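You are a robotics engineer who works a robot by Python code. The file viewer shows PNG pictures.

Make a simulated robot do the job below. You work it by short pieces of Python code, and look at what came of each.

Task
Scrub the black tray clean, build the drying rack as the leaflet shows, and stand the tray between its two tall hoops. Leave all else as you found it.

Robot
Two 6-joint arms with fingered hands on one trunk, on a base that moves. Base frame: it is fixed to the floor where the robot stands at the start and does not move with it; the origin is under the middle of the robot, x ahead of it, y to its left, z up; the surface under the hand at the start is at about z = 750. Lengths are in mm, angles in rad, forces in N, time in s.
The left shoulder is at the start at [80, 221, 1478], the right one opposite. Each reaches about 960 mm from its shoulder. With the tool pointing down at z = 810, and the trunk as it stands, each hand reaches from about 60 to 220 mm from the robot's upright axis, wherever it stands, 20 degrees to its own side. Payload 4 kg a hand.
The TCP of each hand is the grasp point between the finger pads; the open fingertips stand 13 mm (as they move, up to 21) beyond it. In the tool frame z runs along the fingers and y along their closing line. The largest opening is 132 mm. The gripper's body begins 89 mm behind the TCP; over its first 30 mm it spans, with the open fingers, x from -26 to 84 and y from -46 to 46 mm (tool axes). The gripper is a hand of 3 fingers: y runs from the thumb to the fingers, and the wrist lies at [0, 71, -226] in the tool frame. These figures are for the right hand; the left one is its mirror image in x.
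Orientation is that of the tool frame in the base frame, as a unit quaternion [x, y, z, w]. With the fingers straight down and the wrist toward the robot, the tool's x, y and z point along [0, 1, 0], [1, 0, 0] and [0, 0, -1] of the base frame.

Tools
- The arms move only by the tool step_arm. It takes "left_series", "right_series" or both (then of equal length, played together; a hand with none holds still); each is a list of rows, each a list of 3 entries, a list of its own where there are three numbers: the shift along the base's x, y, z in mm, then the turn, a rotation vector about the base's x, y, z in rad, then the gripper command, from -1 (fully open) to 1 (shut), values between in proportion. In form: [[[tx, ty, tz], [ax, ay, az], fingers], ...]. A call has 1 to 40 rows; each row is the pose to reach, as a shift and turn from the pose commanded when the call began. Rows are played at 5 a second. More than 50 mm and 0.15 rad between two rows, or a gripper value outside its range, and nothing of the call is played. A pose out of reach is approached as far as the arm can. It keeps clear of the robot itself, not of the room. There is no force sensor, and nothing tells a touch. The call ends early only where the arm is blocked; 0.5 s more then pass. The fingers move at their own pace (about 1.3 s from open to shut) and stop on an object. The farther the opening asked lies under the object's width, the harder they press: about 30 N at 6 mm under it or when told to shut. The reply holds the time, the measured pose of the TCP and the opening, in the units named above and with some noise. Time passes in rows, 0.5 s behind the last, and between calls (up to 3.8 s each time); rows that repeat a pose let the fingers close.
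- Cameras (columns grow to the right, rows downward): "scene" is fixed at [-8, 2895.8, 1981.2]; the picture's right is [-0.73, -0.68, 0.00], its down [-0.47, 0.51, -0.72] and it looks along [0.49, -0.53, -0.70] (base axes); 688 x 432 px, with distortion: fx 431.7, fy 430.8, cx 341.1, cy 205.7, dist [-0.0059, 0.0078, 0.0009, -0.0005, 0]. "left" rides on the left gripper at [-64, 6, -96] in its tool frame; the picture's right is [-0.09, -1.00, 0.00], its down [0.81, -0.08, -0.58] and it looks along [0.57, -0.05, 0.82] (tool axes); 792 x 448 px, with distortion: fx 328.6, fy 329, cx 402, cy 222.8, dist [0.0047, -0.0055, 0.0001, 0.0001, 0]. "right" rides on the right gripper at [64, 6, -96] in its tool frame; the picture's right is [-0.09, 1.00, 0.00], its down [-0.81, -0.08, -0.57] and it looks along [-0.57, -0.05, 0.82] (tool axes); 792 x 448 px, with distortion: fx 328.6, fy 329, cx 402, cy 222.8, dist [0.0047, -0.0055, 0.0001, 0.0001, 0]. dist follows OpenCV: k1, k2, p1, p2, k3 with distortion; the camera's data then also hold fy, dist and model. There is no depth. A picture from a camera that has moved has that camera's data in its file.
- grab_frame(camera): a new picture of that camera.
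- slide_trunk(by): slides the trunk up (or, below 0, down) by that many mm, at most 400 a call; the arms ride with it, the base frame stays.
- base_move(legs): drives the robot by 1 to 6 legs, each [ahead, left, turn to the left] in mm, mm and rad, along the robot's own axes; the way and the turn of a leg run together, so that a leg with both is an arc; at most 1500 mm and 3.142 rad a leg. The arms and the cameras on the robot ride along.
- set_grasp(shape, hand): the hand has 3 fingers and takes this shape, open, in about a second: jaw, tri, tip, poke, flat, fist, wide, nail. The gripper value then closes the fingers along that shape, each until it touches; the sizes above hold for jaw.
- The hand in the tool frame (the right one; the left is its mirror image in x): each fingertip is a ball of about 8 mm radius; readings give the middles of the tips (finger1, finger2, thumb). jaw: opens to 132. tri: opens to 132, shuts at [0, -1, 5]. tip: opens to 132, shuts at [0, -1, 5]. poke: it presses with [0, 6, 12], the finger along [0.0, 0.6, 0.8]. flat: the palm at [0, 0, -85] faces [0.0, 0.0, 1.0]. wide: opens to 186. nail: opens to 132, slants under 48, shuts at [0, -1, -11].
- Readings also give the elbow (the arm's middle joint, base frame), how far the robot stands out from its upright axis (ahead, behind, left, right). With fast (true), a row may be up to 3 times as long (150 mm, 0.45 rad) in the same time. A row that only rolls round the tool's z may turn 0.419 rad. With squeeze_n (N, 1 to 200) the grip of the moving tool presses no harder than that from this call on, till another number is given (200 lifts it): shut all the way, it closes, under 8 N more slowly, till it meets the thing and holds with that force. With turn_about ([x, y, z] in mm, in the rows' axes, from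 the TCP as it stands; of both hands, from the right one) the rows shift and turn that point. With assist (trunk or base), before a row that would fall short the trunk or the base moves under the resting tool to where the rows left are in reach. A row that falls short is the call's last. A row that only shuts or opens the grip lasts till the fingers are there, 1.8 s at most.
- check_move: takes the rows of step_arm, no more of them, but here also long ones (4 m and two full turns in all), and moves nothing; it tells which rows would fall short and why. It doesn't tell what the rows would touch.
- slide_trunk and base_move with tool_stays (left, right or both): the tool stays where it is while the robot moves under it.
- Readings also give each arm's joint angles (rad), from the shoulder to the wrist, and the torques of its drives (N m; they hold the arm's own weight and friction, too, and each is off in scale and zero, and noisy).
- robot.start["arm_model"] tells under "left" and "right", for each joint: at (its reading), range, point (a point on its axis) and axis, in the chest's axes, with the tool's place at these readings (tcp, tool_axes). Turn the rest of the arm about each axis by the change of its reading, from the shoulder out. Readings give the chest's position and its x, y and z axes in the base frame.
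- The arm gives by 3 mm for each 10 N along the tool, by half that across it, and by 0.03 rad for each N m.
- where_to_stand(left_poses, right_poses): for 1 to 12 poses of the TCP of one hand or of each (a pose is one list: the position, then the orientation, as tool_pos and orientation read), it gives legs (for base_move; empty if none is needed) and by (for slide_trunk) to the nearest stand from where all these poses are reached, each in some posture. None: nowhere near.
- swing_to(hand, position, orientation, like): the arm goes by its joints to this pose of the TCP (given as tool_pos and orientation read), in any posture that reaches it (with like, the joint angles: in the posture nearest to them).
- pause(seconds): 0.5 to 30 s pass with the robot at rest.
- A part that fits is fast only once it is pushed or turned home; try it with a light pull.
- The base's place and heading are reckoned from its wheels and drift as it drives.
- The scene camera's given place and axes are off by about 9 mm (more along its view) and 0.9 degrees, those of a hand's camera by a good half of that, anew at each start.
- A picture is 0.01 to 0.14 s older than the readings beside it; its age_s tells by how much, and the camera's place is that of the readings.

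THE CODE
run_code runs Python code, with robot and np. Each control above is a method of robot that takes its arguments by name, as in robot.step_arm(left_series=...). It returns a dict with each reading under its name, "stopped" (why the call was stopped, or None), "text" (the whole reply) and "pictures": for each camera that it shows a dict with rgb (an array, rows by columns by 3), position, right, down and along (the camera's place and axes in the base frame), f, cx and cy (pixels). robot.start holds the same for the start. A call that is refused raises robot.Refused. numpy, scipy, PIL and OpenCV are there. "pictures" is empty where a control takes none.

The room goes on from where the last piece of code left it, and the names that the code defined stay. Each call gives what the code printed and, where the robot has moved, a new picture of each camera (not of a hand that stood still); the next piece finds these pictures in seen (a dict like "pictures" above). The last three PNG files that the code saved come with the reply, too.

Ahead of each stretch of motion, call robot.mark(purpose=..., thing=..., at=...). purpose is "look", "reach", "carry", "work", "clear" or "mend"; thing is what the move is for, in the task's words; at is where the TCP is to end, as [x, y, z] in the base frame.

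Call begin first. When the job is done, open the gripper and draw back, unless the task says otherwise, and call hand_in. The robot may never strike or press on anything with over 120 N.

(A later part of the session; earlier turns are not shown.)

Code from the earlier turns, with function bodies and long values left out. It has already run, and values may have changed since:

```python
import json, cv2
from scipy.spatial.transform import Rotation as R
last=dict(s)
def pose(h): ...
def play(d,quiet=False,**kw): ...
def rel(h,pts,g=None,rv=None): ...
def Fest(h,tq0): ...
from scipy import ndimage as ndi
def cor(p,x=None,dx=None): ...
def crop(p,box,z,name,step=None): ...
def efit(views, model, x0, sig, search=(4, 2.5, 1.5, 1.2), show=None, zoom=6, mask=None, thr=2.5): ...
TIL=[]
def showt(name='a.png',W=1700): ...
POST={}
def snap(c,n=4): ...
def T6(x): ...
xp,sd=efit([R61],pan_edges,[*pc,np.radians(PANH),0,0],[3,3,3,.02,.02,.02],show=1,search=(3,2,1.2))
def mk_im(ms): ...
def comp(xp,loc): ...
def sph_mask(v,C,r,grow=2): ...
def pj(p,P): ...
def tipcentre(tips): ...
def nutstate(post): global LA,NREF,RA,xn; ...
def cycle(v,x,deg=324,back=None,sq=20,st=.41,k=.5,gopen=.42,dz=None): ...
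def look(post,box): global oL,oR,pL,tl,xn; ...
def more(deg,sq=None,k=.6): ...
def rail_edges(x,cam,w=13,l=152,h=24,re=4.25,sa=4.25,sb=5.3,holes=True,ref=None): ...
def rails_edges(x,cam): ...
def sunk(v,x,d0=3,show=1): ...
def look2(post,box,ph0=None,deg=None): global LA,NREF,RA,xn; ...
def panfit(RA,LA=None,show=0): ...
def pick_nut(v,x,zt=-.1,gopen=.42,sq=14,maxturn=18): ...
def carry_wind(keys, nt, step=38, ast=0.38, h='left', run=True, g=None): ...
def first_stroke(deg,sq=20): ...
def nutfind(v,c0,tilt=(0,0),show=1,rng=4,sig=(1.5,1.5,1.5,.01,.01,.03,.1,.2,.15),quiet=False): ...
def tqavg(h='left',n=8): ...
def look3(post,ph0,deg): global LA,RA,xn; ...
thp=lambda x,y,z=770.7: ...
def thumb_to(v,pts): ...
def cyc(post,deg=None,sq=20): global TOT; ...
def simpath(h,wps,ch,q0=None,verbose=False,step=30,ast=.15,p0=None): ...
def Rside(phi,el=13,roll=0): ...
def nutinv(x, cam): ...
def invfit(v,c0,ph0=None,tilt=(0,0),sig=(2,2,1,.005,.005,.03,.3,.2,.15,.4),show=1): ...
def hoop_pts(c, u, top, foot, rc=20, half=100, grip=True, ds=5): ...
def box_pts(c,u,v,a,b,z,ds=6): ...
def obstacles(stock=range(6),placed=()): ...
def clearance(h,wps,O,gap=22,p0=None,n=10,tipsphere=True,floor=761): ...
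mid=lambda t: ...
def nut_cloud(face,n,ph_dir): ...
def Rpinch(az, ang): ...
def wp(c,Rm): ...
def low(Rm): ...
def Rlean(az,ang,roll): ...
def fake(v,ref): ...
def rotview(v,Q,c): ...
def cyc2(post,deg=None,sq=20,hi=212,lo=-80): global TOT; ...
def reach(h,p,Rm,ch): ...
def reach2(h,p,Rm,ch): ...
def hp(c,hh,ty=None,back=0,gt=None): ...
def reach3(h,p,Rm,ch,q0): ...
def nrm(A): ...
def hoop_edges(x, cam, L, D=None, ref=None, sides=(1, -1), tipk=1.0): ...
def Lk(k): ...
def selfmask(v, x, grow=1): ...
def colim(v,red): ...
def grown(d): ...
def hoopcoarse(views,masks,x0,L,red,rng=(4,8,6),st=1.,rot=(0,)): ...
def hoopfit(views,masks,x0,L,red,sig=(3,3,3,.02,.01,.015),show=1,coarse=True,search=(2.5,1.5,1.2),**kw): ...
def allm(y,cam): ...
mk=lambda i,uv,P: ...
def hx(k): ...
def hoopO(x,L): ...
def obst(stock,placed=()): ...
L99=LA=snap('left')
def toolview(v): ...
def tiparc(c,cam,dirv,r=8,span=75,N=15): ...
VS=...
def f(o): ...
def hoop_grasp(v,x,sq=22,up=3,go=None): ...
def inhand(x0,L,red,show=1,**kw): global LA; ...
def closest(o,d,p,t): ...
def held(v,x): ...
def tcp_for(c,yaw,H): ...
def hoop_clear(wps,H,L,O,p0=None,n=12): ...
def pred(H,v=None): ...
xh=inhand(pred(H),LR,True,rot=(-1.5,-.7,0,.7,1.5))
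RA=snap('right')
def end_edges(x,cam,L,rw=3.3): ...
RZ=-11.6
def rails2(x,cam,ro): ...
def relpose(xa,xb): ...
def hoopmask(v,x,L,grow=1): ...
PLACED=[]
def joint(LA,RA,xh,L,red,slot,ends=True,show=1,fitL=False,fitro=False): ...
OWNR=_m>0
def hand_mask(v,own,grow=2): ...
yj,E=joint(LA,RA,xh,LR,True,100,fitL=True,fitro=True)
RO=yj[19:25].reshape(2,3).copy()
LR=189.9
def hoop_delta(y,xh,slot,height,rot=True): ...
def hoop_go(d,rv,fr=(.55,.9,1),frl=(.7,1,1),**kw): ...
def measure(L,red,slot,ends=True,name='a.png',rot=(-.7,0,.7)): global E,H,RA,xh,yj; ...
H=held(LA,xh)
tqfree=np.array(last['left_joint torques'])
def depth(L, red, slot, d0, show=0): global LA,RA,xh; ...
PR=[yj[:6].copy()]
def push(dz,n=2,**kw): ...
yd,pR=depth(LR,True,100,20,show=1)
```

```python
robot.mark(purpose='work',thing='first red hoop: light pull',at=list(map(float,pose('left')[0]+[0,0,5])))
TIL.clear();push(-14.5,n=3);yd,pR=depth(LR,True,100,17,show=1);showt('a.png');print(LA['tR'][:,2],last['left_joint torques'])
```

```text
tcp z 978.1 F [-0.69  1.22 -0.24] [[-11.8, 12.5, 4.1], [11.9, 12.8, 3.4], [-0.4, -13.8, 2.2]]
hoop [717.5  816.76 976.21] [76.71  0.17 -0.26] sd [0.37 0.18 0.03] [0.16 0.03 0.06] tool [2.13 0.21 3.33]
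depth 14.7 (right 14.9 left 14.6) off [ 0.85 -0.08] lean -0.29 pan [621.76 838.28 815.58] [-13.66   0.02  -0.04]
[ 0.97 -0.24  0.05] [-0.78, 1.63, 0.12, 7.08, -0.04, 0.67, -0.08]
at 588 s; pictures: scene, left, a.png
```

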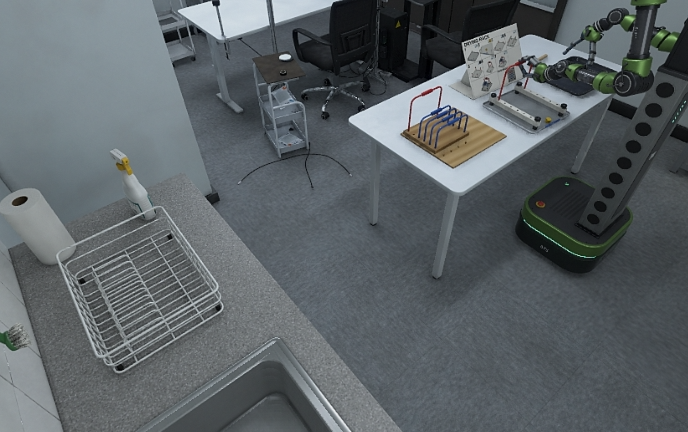

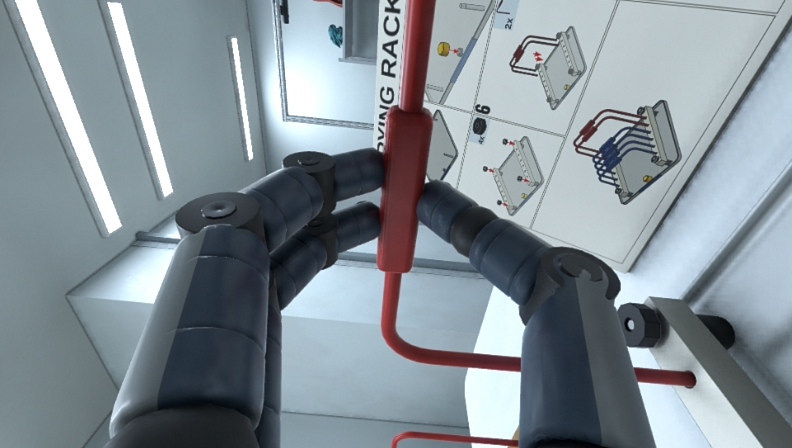

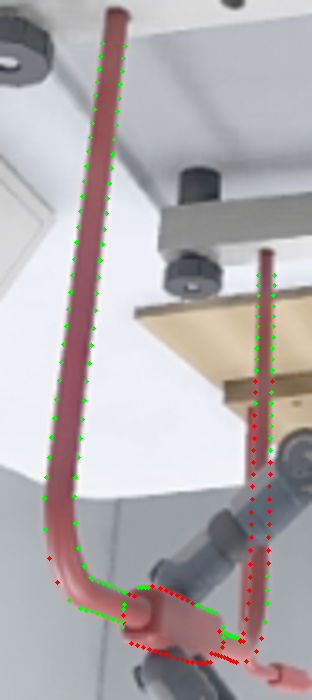

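```python
robot.mark(purpose='work',thing='first red hoop: press it home',at=list(map(float,pose('left')[0]-[0,0,10])))
TIL.clear();push(19,n=4,squeeze_n=50);yd,pR=depth(LR,True,100,20,show=1);showt('a.png');print(LA['tR'][:,2],last['left_joint torques'])
```

```text
tcp z 968.5 F [-3.81  4.54 22.35] [[-11.6, 17.6, 5.7], [11.7, 18.2, 5.3], [-0.4, -9.4, 1.1]]
hoop [717.91 814.82 970.89] [76.3  -0.    0.23] sd [0.39 0.17 0.03] [0.17 0.03 0.06] tool [1.17 5.45 1.73]
depth 19.1 (right 19.2 left 18.9) off [ 0.67 -0.05] lean 0.18 pan [622.69 837.4  815.82] [-13.75   0.13   0.02]
[ 0.97 -0.24  0.07] [-1.61, -5.73, 0.2, -4.63, 1.09, -2.85, -0.29]
at 590 s; pictures: scene, left, a.png
```

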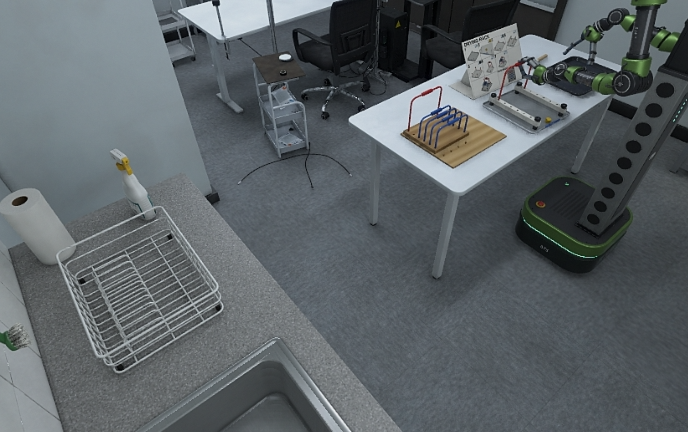

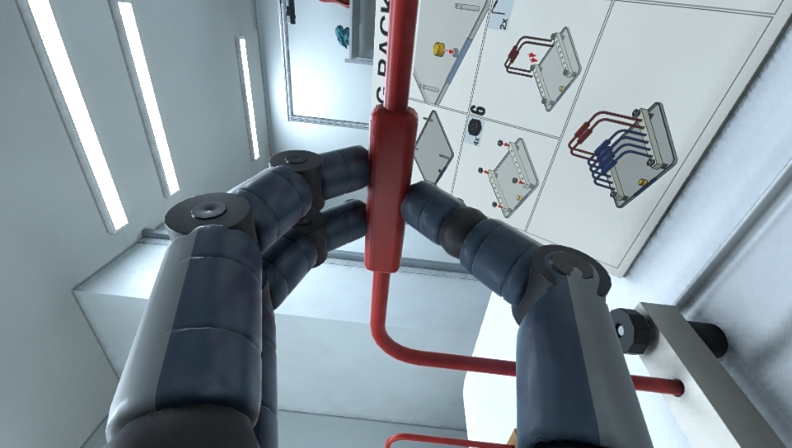

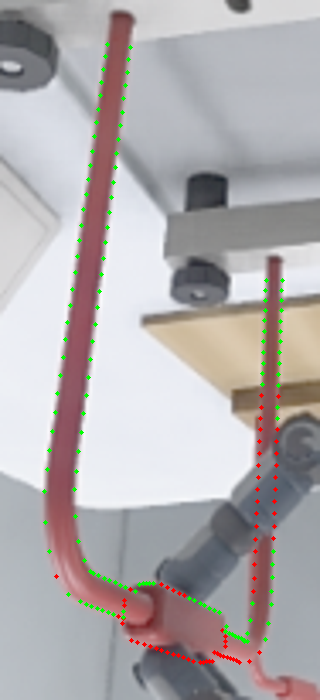

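```python
cand=[];cp,Mp=T6(xp)
for k,v in VS:
    if int(k[1:])<56: continue
    cv=cor(v)
    for s in(-1,1):
        for hx_ in(-100,-60,-20,20,60,100):
            P=cp+Mp@[hx_,s*100,RZ];w=P-cv['position'];ang=np.degrees(np.arccos(-w[2]/np.linalg.norm(w)))
            if w@cv['along']<30: continue
            u=pj(cv,P[None])[0]
            if 15<u[0]<775 and 12<u[1]<435 and ang<20 and not hand_mask(v,v,2)[int(u[1]),int(u[0])]: cand.append((round(ang,1),round(np.linalg.norm(w)),k,s,hx_,u.round()))
cand.sort(key=lambda t:t[0]+t[1]*.05);TIL.clear()
for c_ in cand[:12]:
    print(c_);u=c_[5].astype(int);v=dict(globals()[c_[2]]);v['rgb']=(np.sqrt(v['rgb']/255)*255).astype(np.uint8);TIL.append(crop(v,(u[0]-22,u[1]-22,u[0]+22,u[1]+22),9,None))
showt('a.png')
```

```text
(np.float64(14.9), 92, 'L62', -1, -60, array([421.,  36.]))
(np.float64(16.4), 134, 'L73', -1, 100, array([444., 100.]))
(np.float64(17.1), 129, 'L74', -1, 100, array([443., 104.]))
at 590 s; pictures: a.png
```

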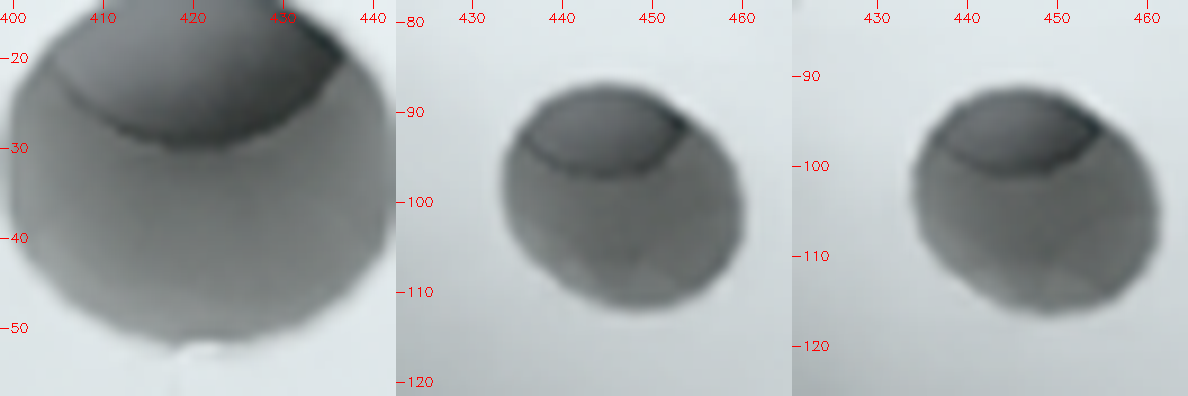

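```python
TIL.clear()
for c_ in cand[:3]:
    v=globals()[c_[2]];cv=cor(v);P0=cp+Mp@[c_[4],c_[3]*100,RZ];a=np.linspace(0,2*np.pi,40,endpoint=False)
    ell=lambda c,A,B:(c+np.c_[A*np.cos(a),B*np.sin(a),0*a]@Mp.T,nrm(np.c_[-A*np.sin(a),B*np.cos(a),0*a])@Mp.T)
    t,sd=efit([v],lambda y,cam:ell(np.r_[y[:2],P0[2]],y[2],y[3]),np.r_[P0[:2],4.25,5.3],[3,3,.5,.5],search=(7,5,3,2,1.2));ct=np.r_[t[:2],P0[2]]
    cam=cv['position'];im=cv2.GaussianBlur(np.sqrt(v['rgb'].mean(2)/255),(0,0),.5);sc=[]
    for d in np.arange(12,26,.25):
        P,T=ell(ct-[0,0,d],t[2],t[3]);s=(P0[2]-cam[2])/(P[:,2]-cam[2]);Q=(cam+(P-cam)*s[:,None]-ct)@Mp;ok=(Q[:,0]/t[2])**2+(Q[:,1]/t[3])**2<.75
        if ok.sum()<3: continue
        f=lambda k:ndi.map_coordinates(im,pj(cv,ell(ct-[0,0,d],t[2]+k,t[3]+k)[0][ok]).T[::-1],order=1).mean()
        sc.append((round(f(.3)-f(-.3),4),d))
    print(c_[2],t[2:],'strongest step at',sorted(sc)[-3:])
```

```text
L62 [4.33 5.43] strongest step at [(np.float64(0.0923), np.float64(19.75)), (np.float64(0.0934), np.float64(19.25)), (np.float64(0.0951), np.float64(19.5))]
L73 [4.26 5.35] strongest step at [(np.float64(0.0578), np.float64(19.0)), (np.float64(0.0592), np.float64(19.5)), (np.float64(0.0597), np.float64(19.25))]
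L74 [4.2  5.31] strongest step at [(np.float64(0.0662), np.float64(19.0)), (np.float64(0.0693), np.float64(19.5)), (np.float64(0.0706), np.float64(19.25))]
at 590 s; pictures: none, as the robot has not moved
```

```python
robot.mark(purpose='work',thing='first red hoop: light pull',at=list(map(float,pose('left')[0]+[0,0,9])))
TIL.clear();push(-19.5,n=3,squeeze_n=25);yd,pR=depth(LR,True,100,17,show=1);showt('a.png');print(LA['tR'][:,2],last['left_joint torques'])
```

```text
tcp z 977.2 F [ 0.02  0.73 -0.72] [[-11.9, 15.3, 5.0], [12.2, 15.1, 4.6], [-0.2, -12.2, 2.4]]
hoop [716.85 815.41 978.73] [76.5  -0.03  0.19] sd [0.34 0.16 0.02] [0.15 0.03 0.06] tool [1.48 2.59 2.82]
depth 11.7 (right 11.9 left 11.6) off [0.18 0.19] lean 0.18 pan [622.86 838.52 815.55] [-13.75   0.07   0.01]
[ 0.97 -0.24  0.05] [-0.75, 1.39, -0.7, 7.29, -0.02, 0.44, -0.06]
at 591 s; pictures: scene, left, a.png
```

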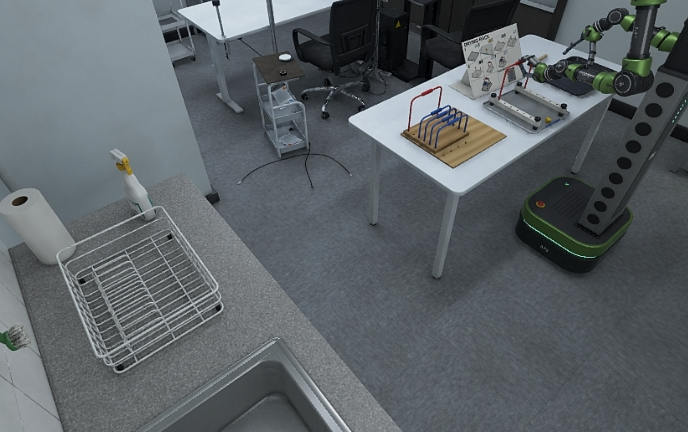

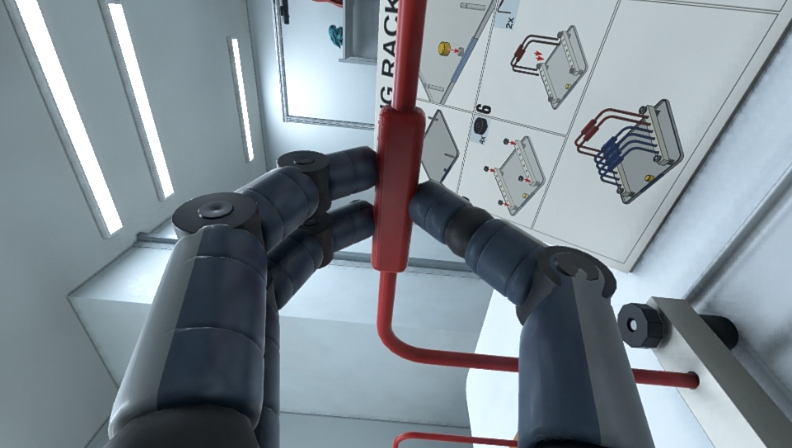

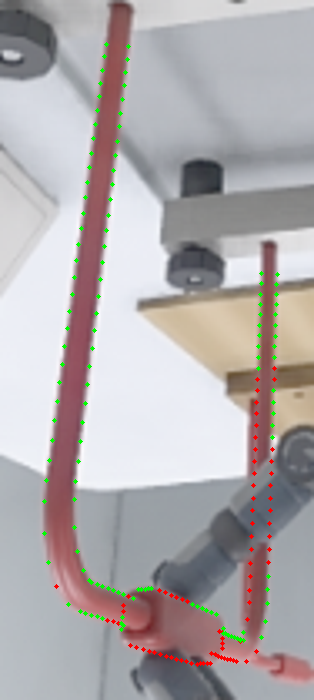

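```python
def joint(LA,RA,xh,L,red,slot,ends=True,show=1,fitL=False,fitro=False):
    cL,cR=cor(LA),cor(RA);nuts=np.array([np.array(POST[k])+[0,0,-3] for k in POST])
    oth=lambda v:np.any([hoopmask(v,x,l,2) for x,l in PLACED]+[np.zeros((448,792),bool)],0)
    hL=hand_mask(LA,LA,3);hR=hand_mask(RA,LA,3)|hand_mask(RA,RA,2);oR=oth(RA);Lv=L
    xr=hoopcoarse([RA],[hR|oR],xh,Lv,red,rng=(3,6,5),st=.8)
    mR=hR|sph_mask(RA,nuts,[15.5]*4,1)|hoopmask(RA,xr,Lv,2)|oR;mL=hL|sph_mask(LA,nuts,[15.5]*4,1)|hoopmask(LA,xh,Lv,2)|oth(LA)
    pR,_=efit([RA],lambda x,cam:rails2(x,cam,RO),PR[0],[3,3,3,.02,.02,.02],search=(5,3,2,1.2),mask=mk_im([mR]));PR[0]=pR
    fr=lambda P,cv:(P-cv['position'])@cv['along']>20
    # left view: start from the pan where the right view has it, shifted like the hoop
    sm=[selfmask(LA,xh),selfmask(RA,xr)];nH=[0]
    def mr(x,cam):
        a=hoop_edges(x,cam,Lv,ref=xr);e=end_edges(x,cam,L);return np.vstack([a[0],e[0]]),np.vstack([a[1],e[1]])
    xr,_=efit([RA],mr,xr,(2,2,2,.006,.004,.008),search=(2.5,1.5,1.2),mask=lambda i,uv,P:mk_im([hR|oR])(i,uv,P)&sm[1](P))
    h0=relpose(pR,xr);cr_,Mr=T6(xr);ch_,Mh=T6(xh);d0=np.r_[ch_-cr_,R.from_matrix(Mh@Mr.T).as_rotvec()];nH=[0,0]
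    def model(y,cam):
        left=np.linalg.norm(cam-cL['position'])<1;xq=y[:6]
        if left:
            cq,Mq=T6(xq);Q=R.from_rotvec(y[15:18]).as_matrix();xq=np.r_[cr_+y[12:15]+Q@(cq-cr_),R.from_matrix(Q@Mq).as_euler('ZYX')]
        xx=comp(xq,y[6:12]);a=hoop_edges(xx,cam,Lv,ref=xh if left else xr);e=end_edges(xx,cam,y[18]);b=rails2(xq,cam,y[19:25].reshape(2,3))
        nH[0 if left else 1]=len(a[0])+len(e[0]);return np.vstack([a[0],e[0],b[0]]),np.vstack([a[1],e[1],b[1]])
    def mask(i,uv,P):
        ish=np.arange(len(P))<nH[i]
        return np.where(ish,mk_im([hL,hR|oR])(i,uv,P)&sm[i](P),mk_im([mL,mR])(i,uv,P))&fr(P,(cL,cR)[i])
    y0=np.r_[pR,h0,d0,L,RO.ravel()];sig=np.r_[2,2,2,.01,.01,.01,3,3,3,.02,.02,.02,3,3,3,.01,.01,.01,2 if fitL else .05,[.4 if fitro else .05]*6]
    y,sd=efit([LA,RA],model,y0,sig,search=(5,3,2,1.5,1.2),mask=mask,show=show)
    c,M=T6(y[6:12]);ro=y[19:25].reshape(2,3);E=np.array([c+M@[s*100,0,-y[18]]-[slot,s*100,RZ]-ro[i] for i,s in enumerate((-1,1))])
    print('ends (along rail, across, height): right',E[0],'left',E[1]);print('hoop in pan',y[6:9],np.degrees(y[9:12]),'sd',sd[6:9],'L %.2f'%y[18],'cam',y[12:15],np.degrees(y[15:18]),'right only',h0[:3])
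    return y,E
robot.mark(purpose='work',thing='first red hoop: lift clear and press home again',at=list(map(float,pose('left')[0]-[0,0,9])))
H=held(LA,xh);push(-15,n=2);measure(LR,True,100)
```

```text
tcp z 992.4 F [ 1.06  0.24 -1.66] [[-12.3, 15.8, 4.7], [12.5, 16.3, 4.9], [-0.3, -10.5, 0.9]]
hoop [715.17 817.56 993.56] [75.88 -0.35  1.43] sd [0.36 0.15 0.03] [0.21 0.03 0.09] tool [1.   3.37 1.03]
ends (along rail, across, height): right [-15.03   1.34   3.78] left [-13.9    1.32   4.3 ]
hoop in pan [ 98.75   0.43 181.87] [89.56 -0.25  3.99] sd [0.2  0.01 0.13] L 189.89 cam [-3.67  2.36 -3.97] [ 0.07 -0.18  0.01] right only [ 99.62   4.04 181.69]
at 592 s; pictures: scene, left, a.png
```

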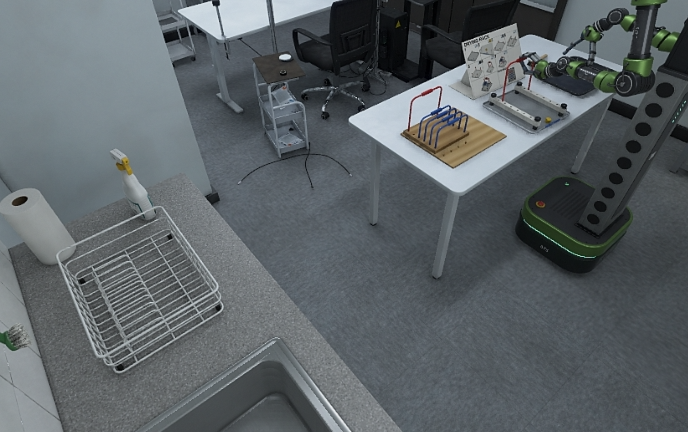

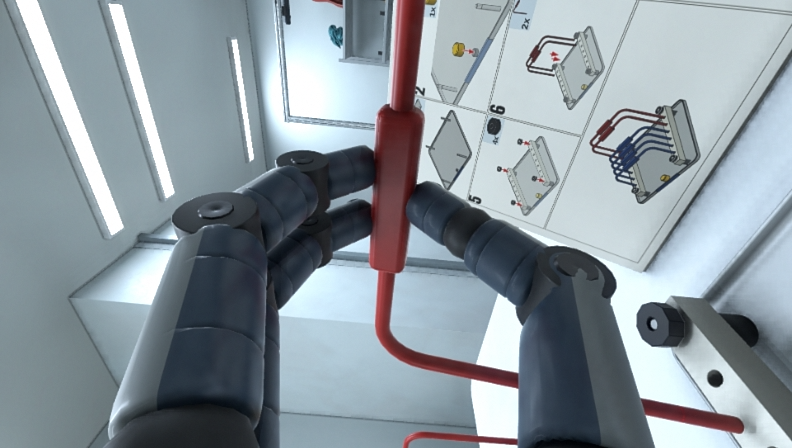

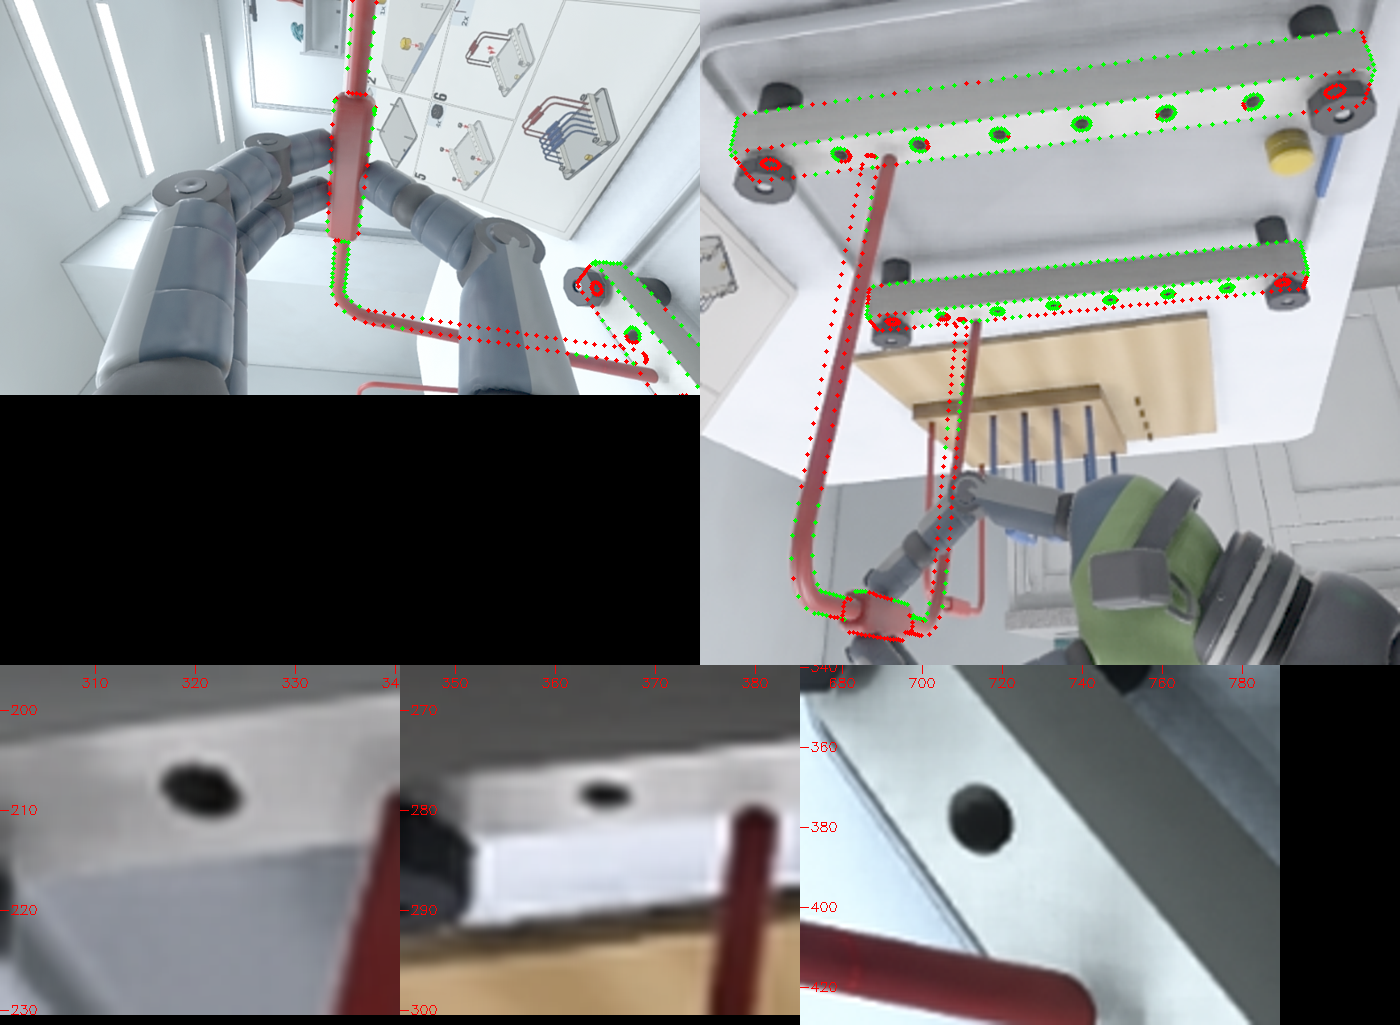

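```python
measure(LR,True,100,rot=(4,5,6,7,8,9))
```

```text
hoop [716.51 817.43 993.59] [76.37 -0.34  7.41] sd [0.38 0.1  0.03] [0.17 0.03 0.04] tool [1.19 3.33 2.35]
ends (along rail, across, height): right [-24.81   1.89   4.38] left [-24.9    1.88   5.26]
hoop in pan [ 99.65   0.71 181.53] [89.91 -0.35  7.41] sd [0.21 0.29 0.14] L 189.90 cam [-3.07  2.61 -3.67] [-0.02 -0.02  0.19] right only [ 99.76   0.92 181.5 ]
at 592 s; pictures: a.png
```

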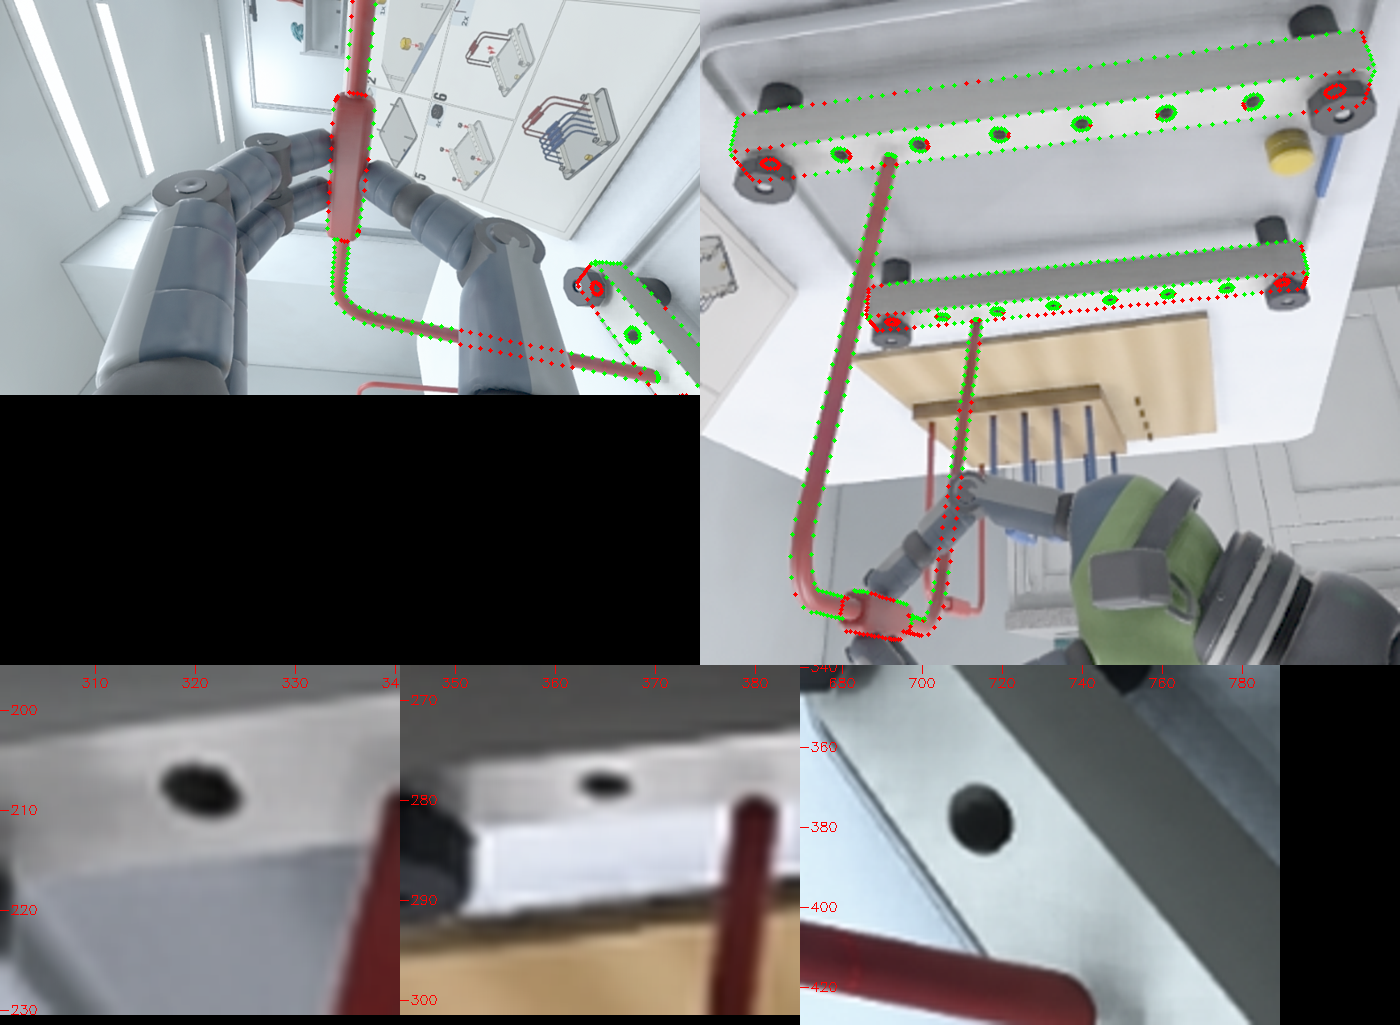

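```python
d,rv=hoop_delta(yj,xh,100,4);hoop_go(d,rv,fr=(0,.5,1),frl=(.5,.9,1));measure(LR,True,100,rot=(-4,-3,-2,-1,0,1,2))
```

```text
move [ 0.56 -1.2   0.52] [-2.03 -7.13 -0.06]
F [-3.43  1.81  2.73] [[-12.3, 15.8, 4.7], [12.5, 16.3, 4.9], [-0.2, -10.6, 0.5]]
hoop [716.96 816.01 995.8 ] [76.5   0.24  0.37] sd [0.37 0.09 0.05] [0.17 0.04 0.04] tool [1.51 3.44 2.48]
ends (along rail, across, height): right [-0.16 -0.7   4.67] left [-0.92 -0.69  4.12]
hoop in pan [100.75  -0.48 182.69] [90.1   0.06  0.38] sd [0.23 0.33 0.15] L 189.90 cam [-3.67  2.19 -2.6 ] [-0.19 -0.03  0.23] right only [100.77  -0.51 182.93]
at 593 s; pictures: scene, left, a.png
```

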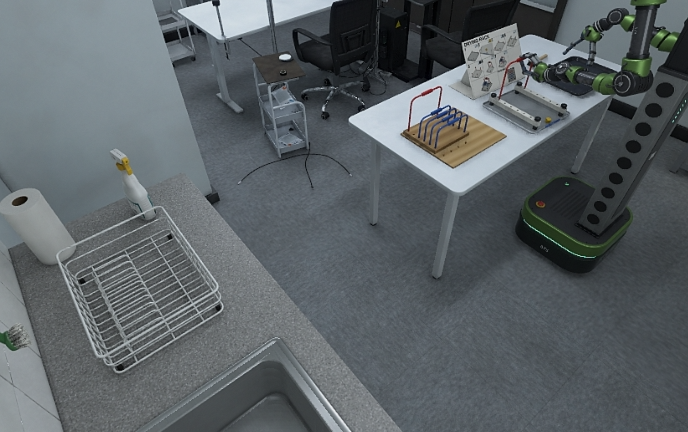

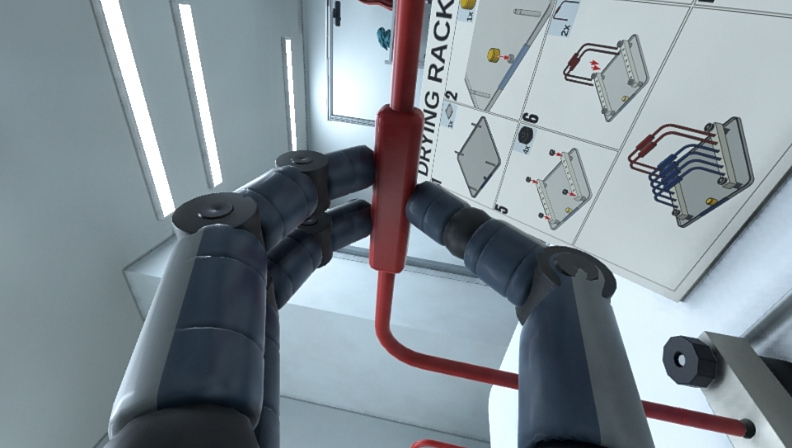

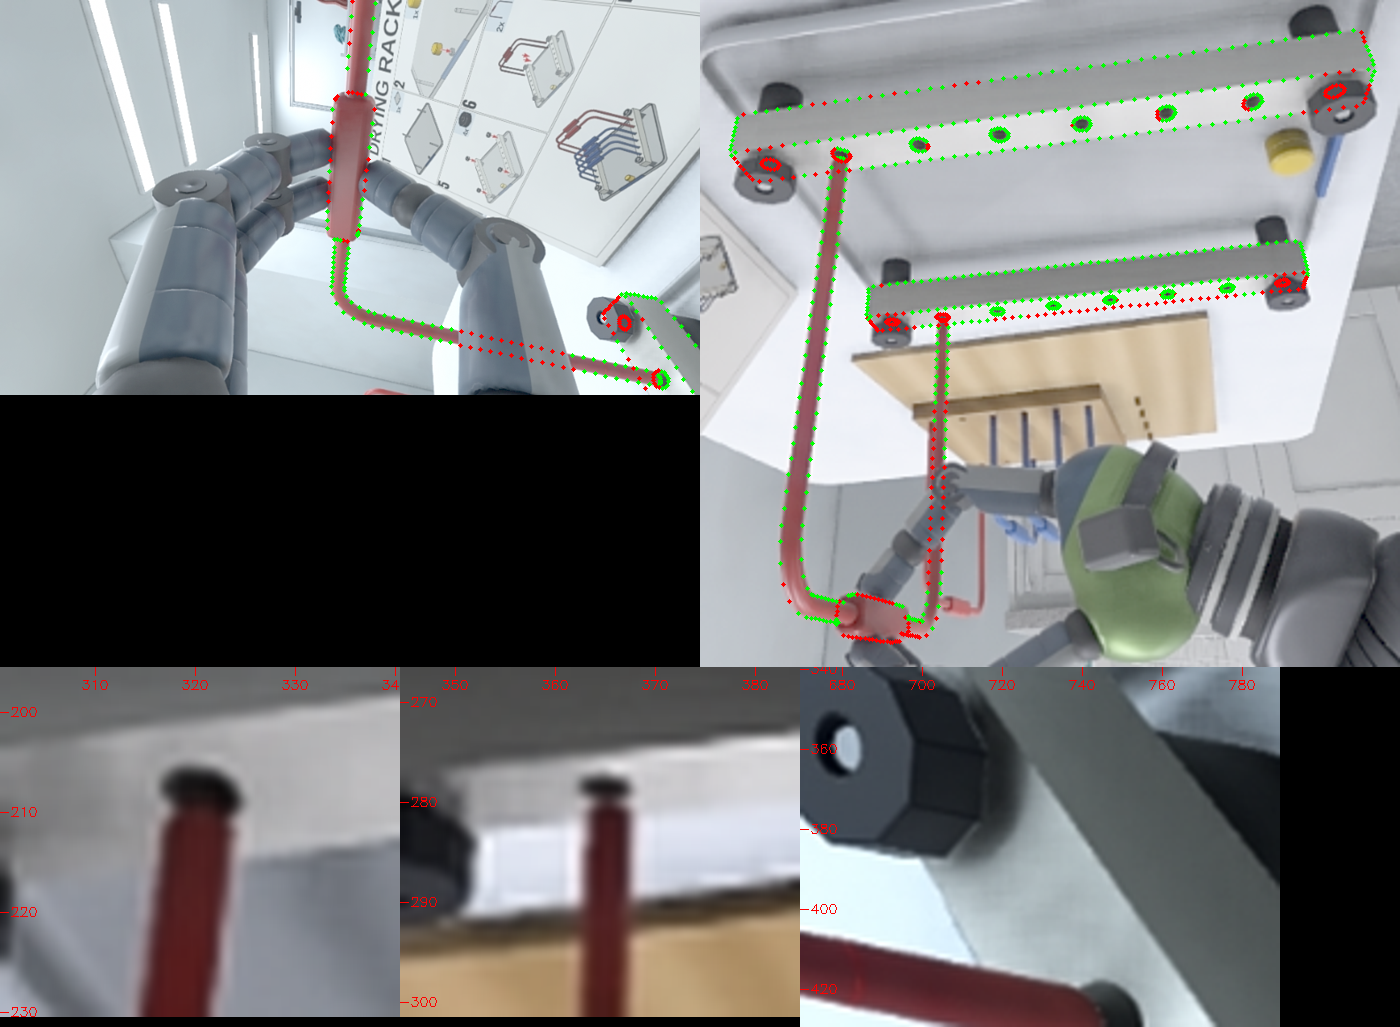

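```python
d,rv=hoop_delta(yj,xh,100,-8,rot='yaw');d[:2]*=.7;tqfree=np.array(last['left_joint torques']);hoop_go(d,rv,fr=(.15,.4,.7,1),frl=(1,1,1,1))
TIL.clear();yd,pR=depth(LR,True,100,8,show=1)
if yd[2]>6:
    push(19-yd[2]+9,n=4);y2,pR=depth(LR,True,100,19,show=1)
    push(-13,n=2);y3,pR=depth(LR,True,100,17,show=1)
showt('a.png')
```

```text
move [  0.47   0.39 -12.39] [-0.    0.   -0.22]
F [ 1.05  4.27 12.65] [[-12.5, 17.2, 7.1], [12.2, 16.3, 5.8], [0.8, -9.1, -0.3]]
hoop [719.1  817.18 989.86] [76.    0.97  0.7 ] sd [0.37 0.09 0.07] [0.16 0.04 0.06] tool [1.73 5.08 2.63]
depth 0.4 (right -0.5 left 1.2) off [0.02 0.3 ] lean 0.47 pan [622.45 837.76 816.33] [-13.72   0.06   0.02]
at 595 s; pictures: scene, left, a.png
```

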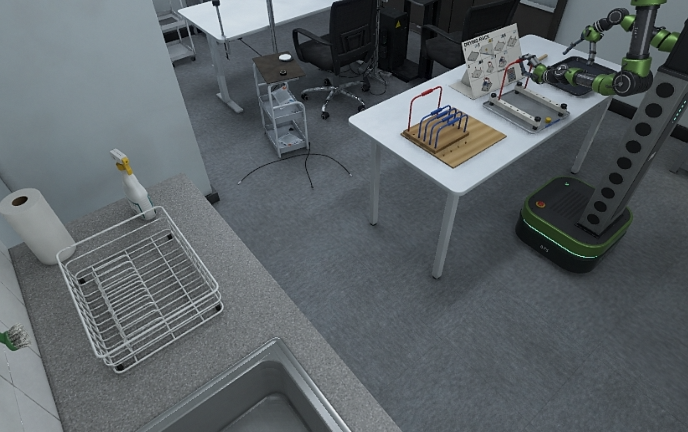

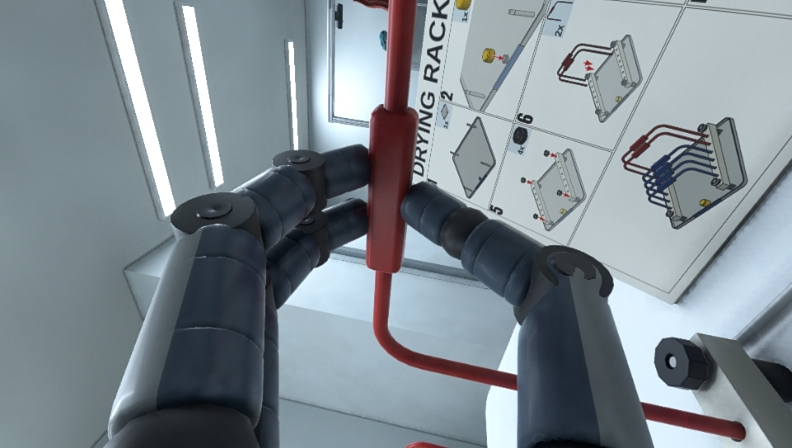

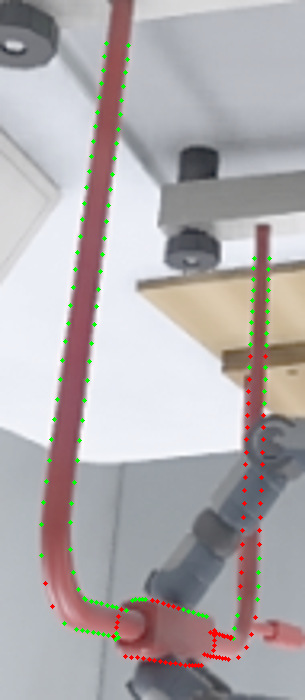

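```python
H=held(LA,xh);measure(LR,True,100,rot=(-1,0,1));crop(RA,(305,195,337,220),30,'b.png');crop(RA,(350,267,382,292),30,'c.png')
```

```text
hoop [719.09 817.18 989.86] [75.98  0.96  0.69] sd [0.37 0.09 0.06] [0.16 0.04 0.04] tool [1.73 5.08 2.61]
ends (along rail, across, height): right [-1.18 -0.73  0.6 ] left [ 0.59 -0.75 -0.32]
hoop in pan [100.92  -0.19 178.42] [89.38  0.16  0.36] sd [0.25 0.39 0.16] L 189.89 cam [-1.65  3.64 -4.88] [-0.69  0.43  0.24] right only [103.19   5.99 177.3 ]
at 595 s; pictures: a.png, b.png, c.png
```

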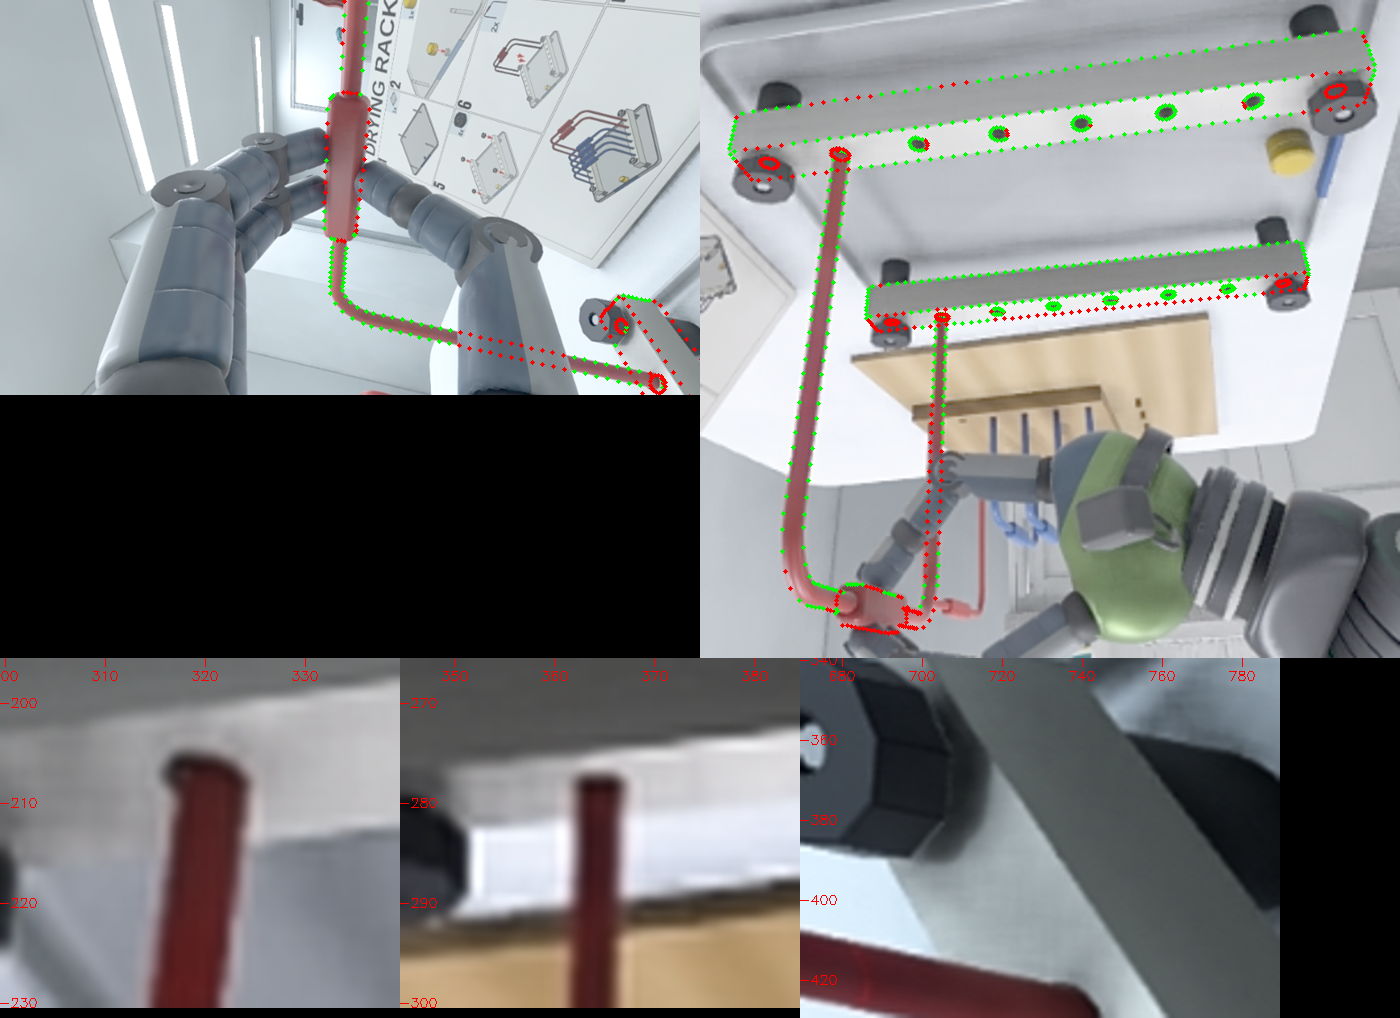

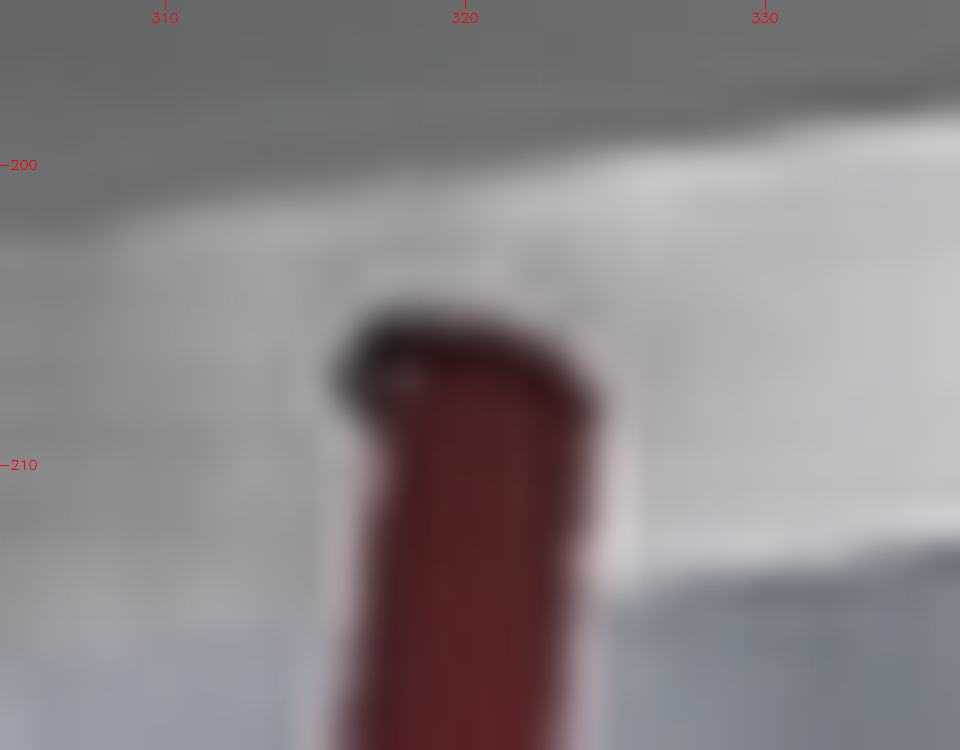

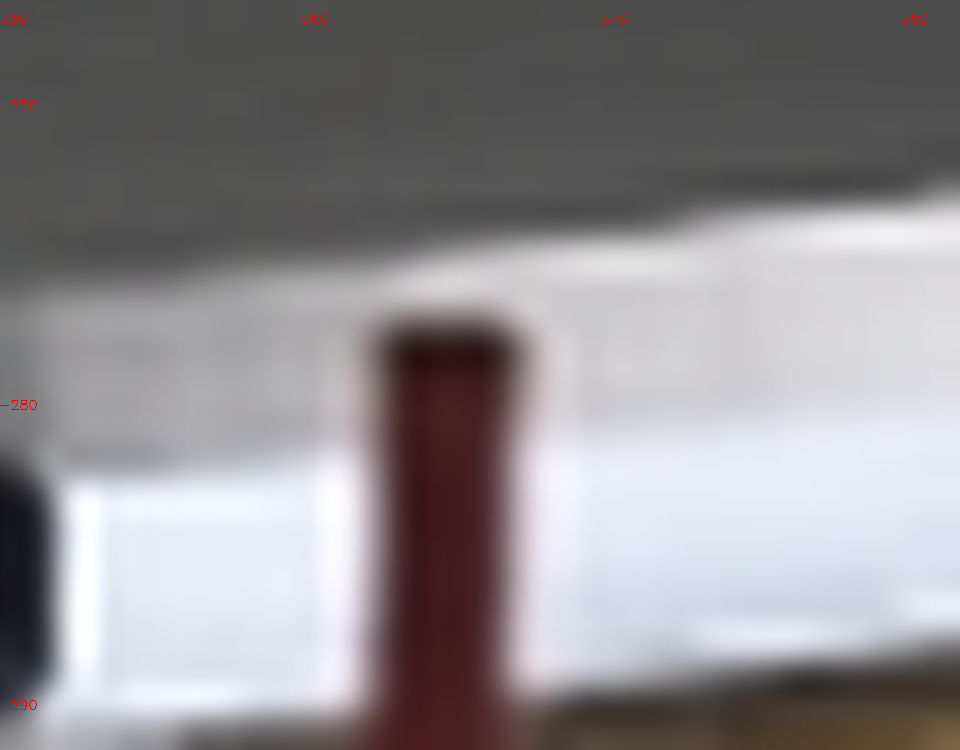

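```python
rv=np.radians([0,0,.75]);d=Mp@[.5,0.3,5.8]
hoop_go(d,rv,fr=(.7,1,1),frl=(.2,.7,1));print(Fest('left',tqfree)[0]);measure(LR,True,100,rot=(-1,0,1,2,3,4))
```

```text
move [0.56 0.18 5.8 ] [0.   0.   0.75]
F [ -0.2   -2.63 -10.3 ] [[-11.3, 17.5, 4.9], [12.2, 16.3, 5.8], [0.6, -9.2, 0.8]]
[0.89 1.54 2.44]
hoop [717.89 815.25 990.25] [76.13  0.8   0.72] sd [0.37 0.11 0.06] [0.16 0.04 0.04] tool [1.65 4.3  2.75]
ends (along rail, across, height): right [-1.16 -0.81  0.62] left [ 0.16 -0.82 -1.07]
hoop in pan [101.58   0.46 178.05] [89.51  0.38  0.62] sd [0.23 0.34 0.15] L 189.89 cam [-2.76  2.34 -3.54] [-0.33  0.19  0.46] right only [101.48   0.47 178.27]
at 596 s; pictures: scene, a.png
```

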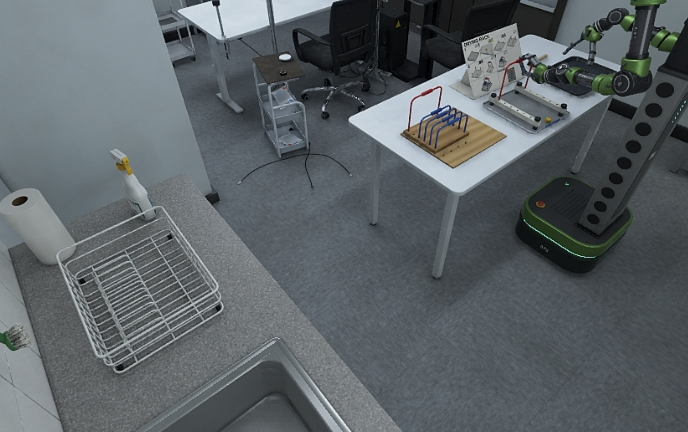

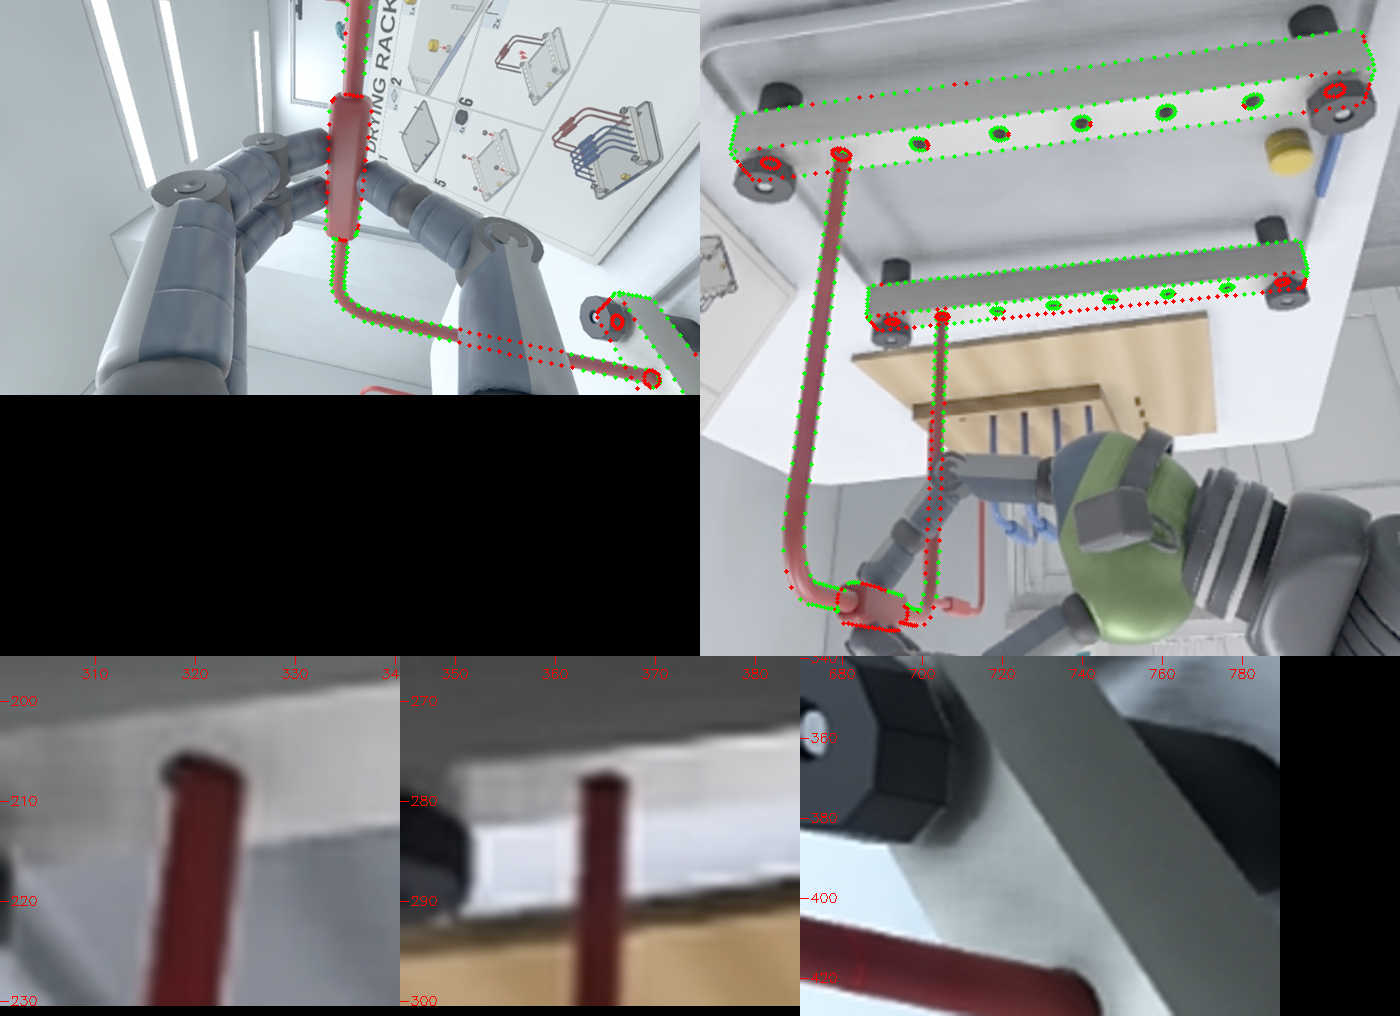

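```python
rv=np.radians(-2.5*Mp[:,1]+[0,0,1.3]);d=Mp@[-.3,0.2,.6]
hoop_go(d,rv,fr=(.7,1),frl=(.5,1));print(Fest('left',tqfree)[0]);measure(LR,True,100,rot=(-1,0,1,2,3,4))
```

```text
move [-0.24  0.27  0.6 ] [-0.59 -2.43  1.3 ]
F [ 0.38 -3.37 -4.53] [[-11.3, 17.5, 4.9], [11.9, 15.6, 5.6], [0.6, -9.2, 0.8]]
[ 1.29 -2.01 -2.11]
hoop [717.52 816.02 989.02] [76.64  0.59  0.01] sd [0.37 0.11 0.07] [0.16 0.05 0.04] tool [1.47 4.07 2.39]
ends (along rail, across, height): right [ 1.36 -1.15 -0.21] left [-0.09 -1.15 -0.64]
hoop in pan [100.01  -1.05 177.87] [90.31  0.02 -0.19] sd [0.24 0.38 0.15] L 189.89 cam [-1.28  4.56 -4.59] [-0.48  0.29  0.07] right only [ 99.78  -1.29 178.13]
at 597 s; pictures: scene, a.png
```

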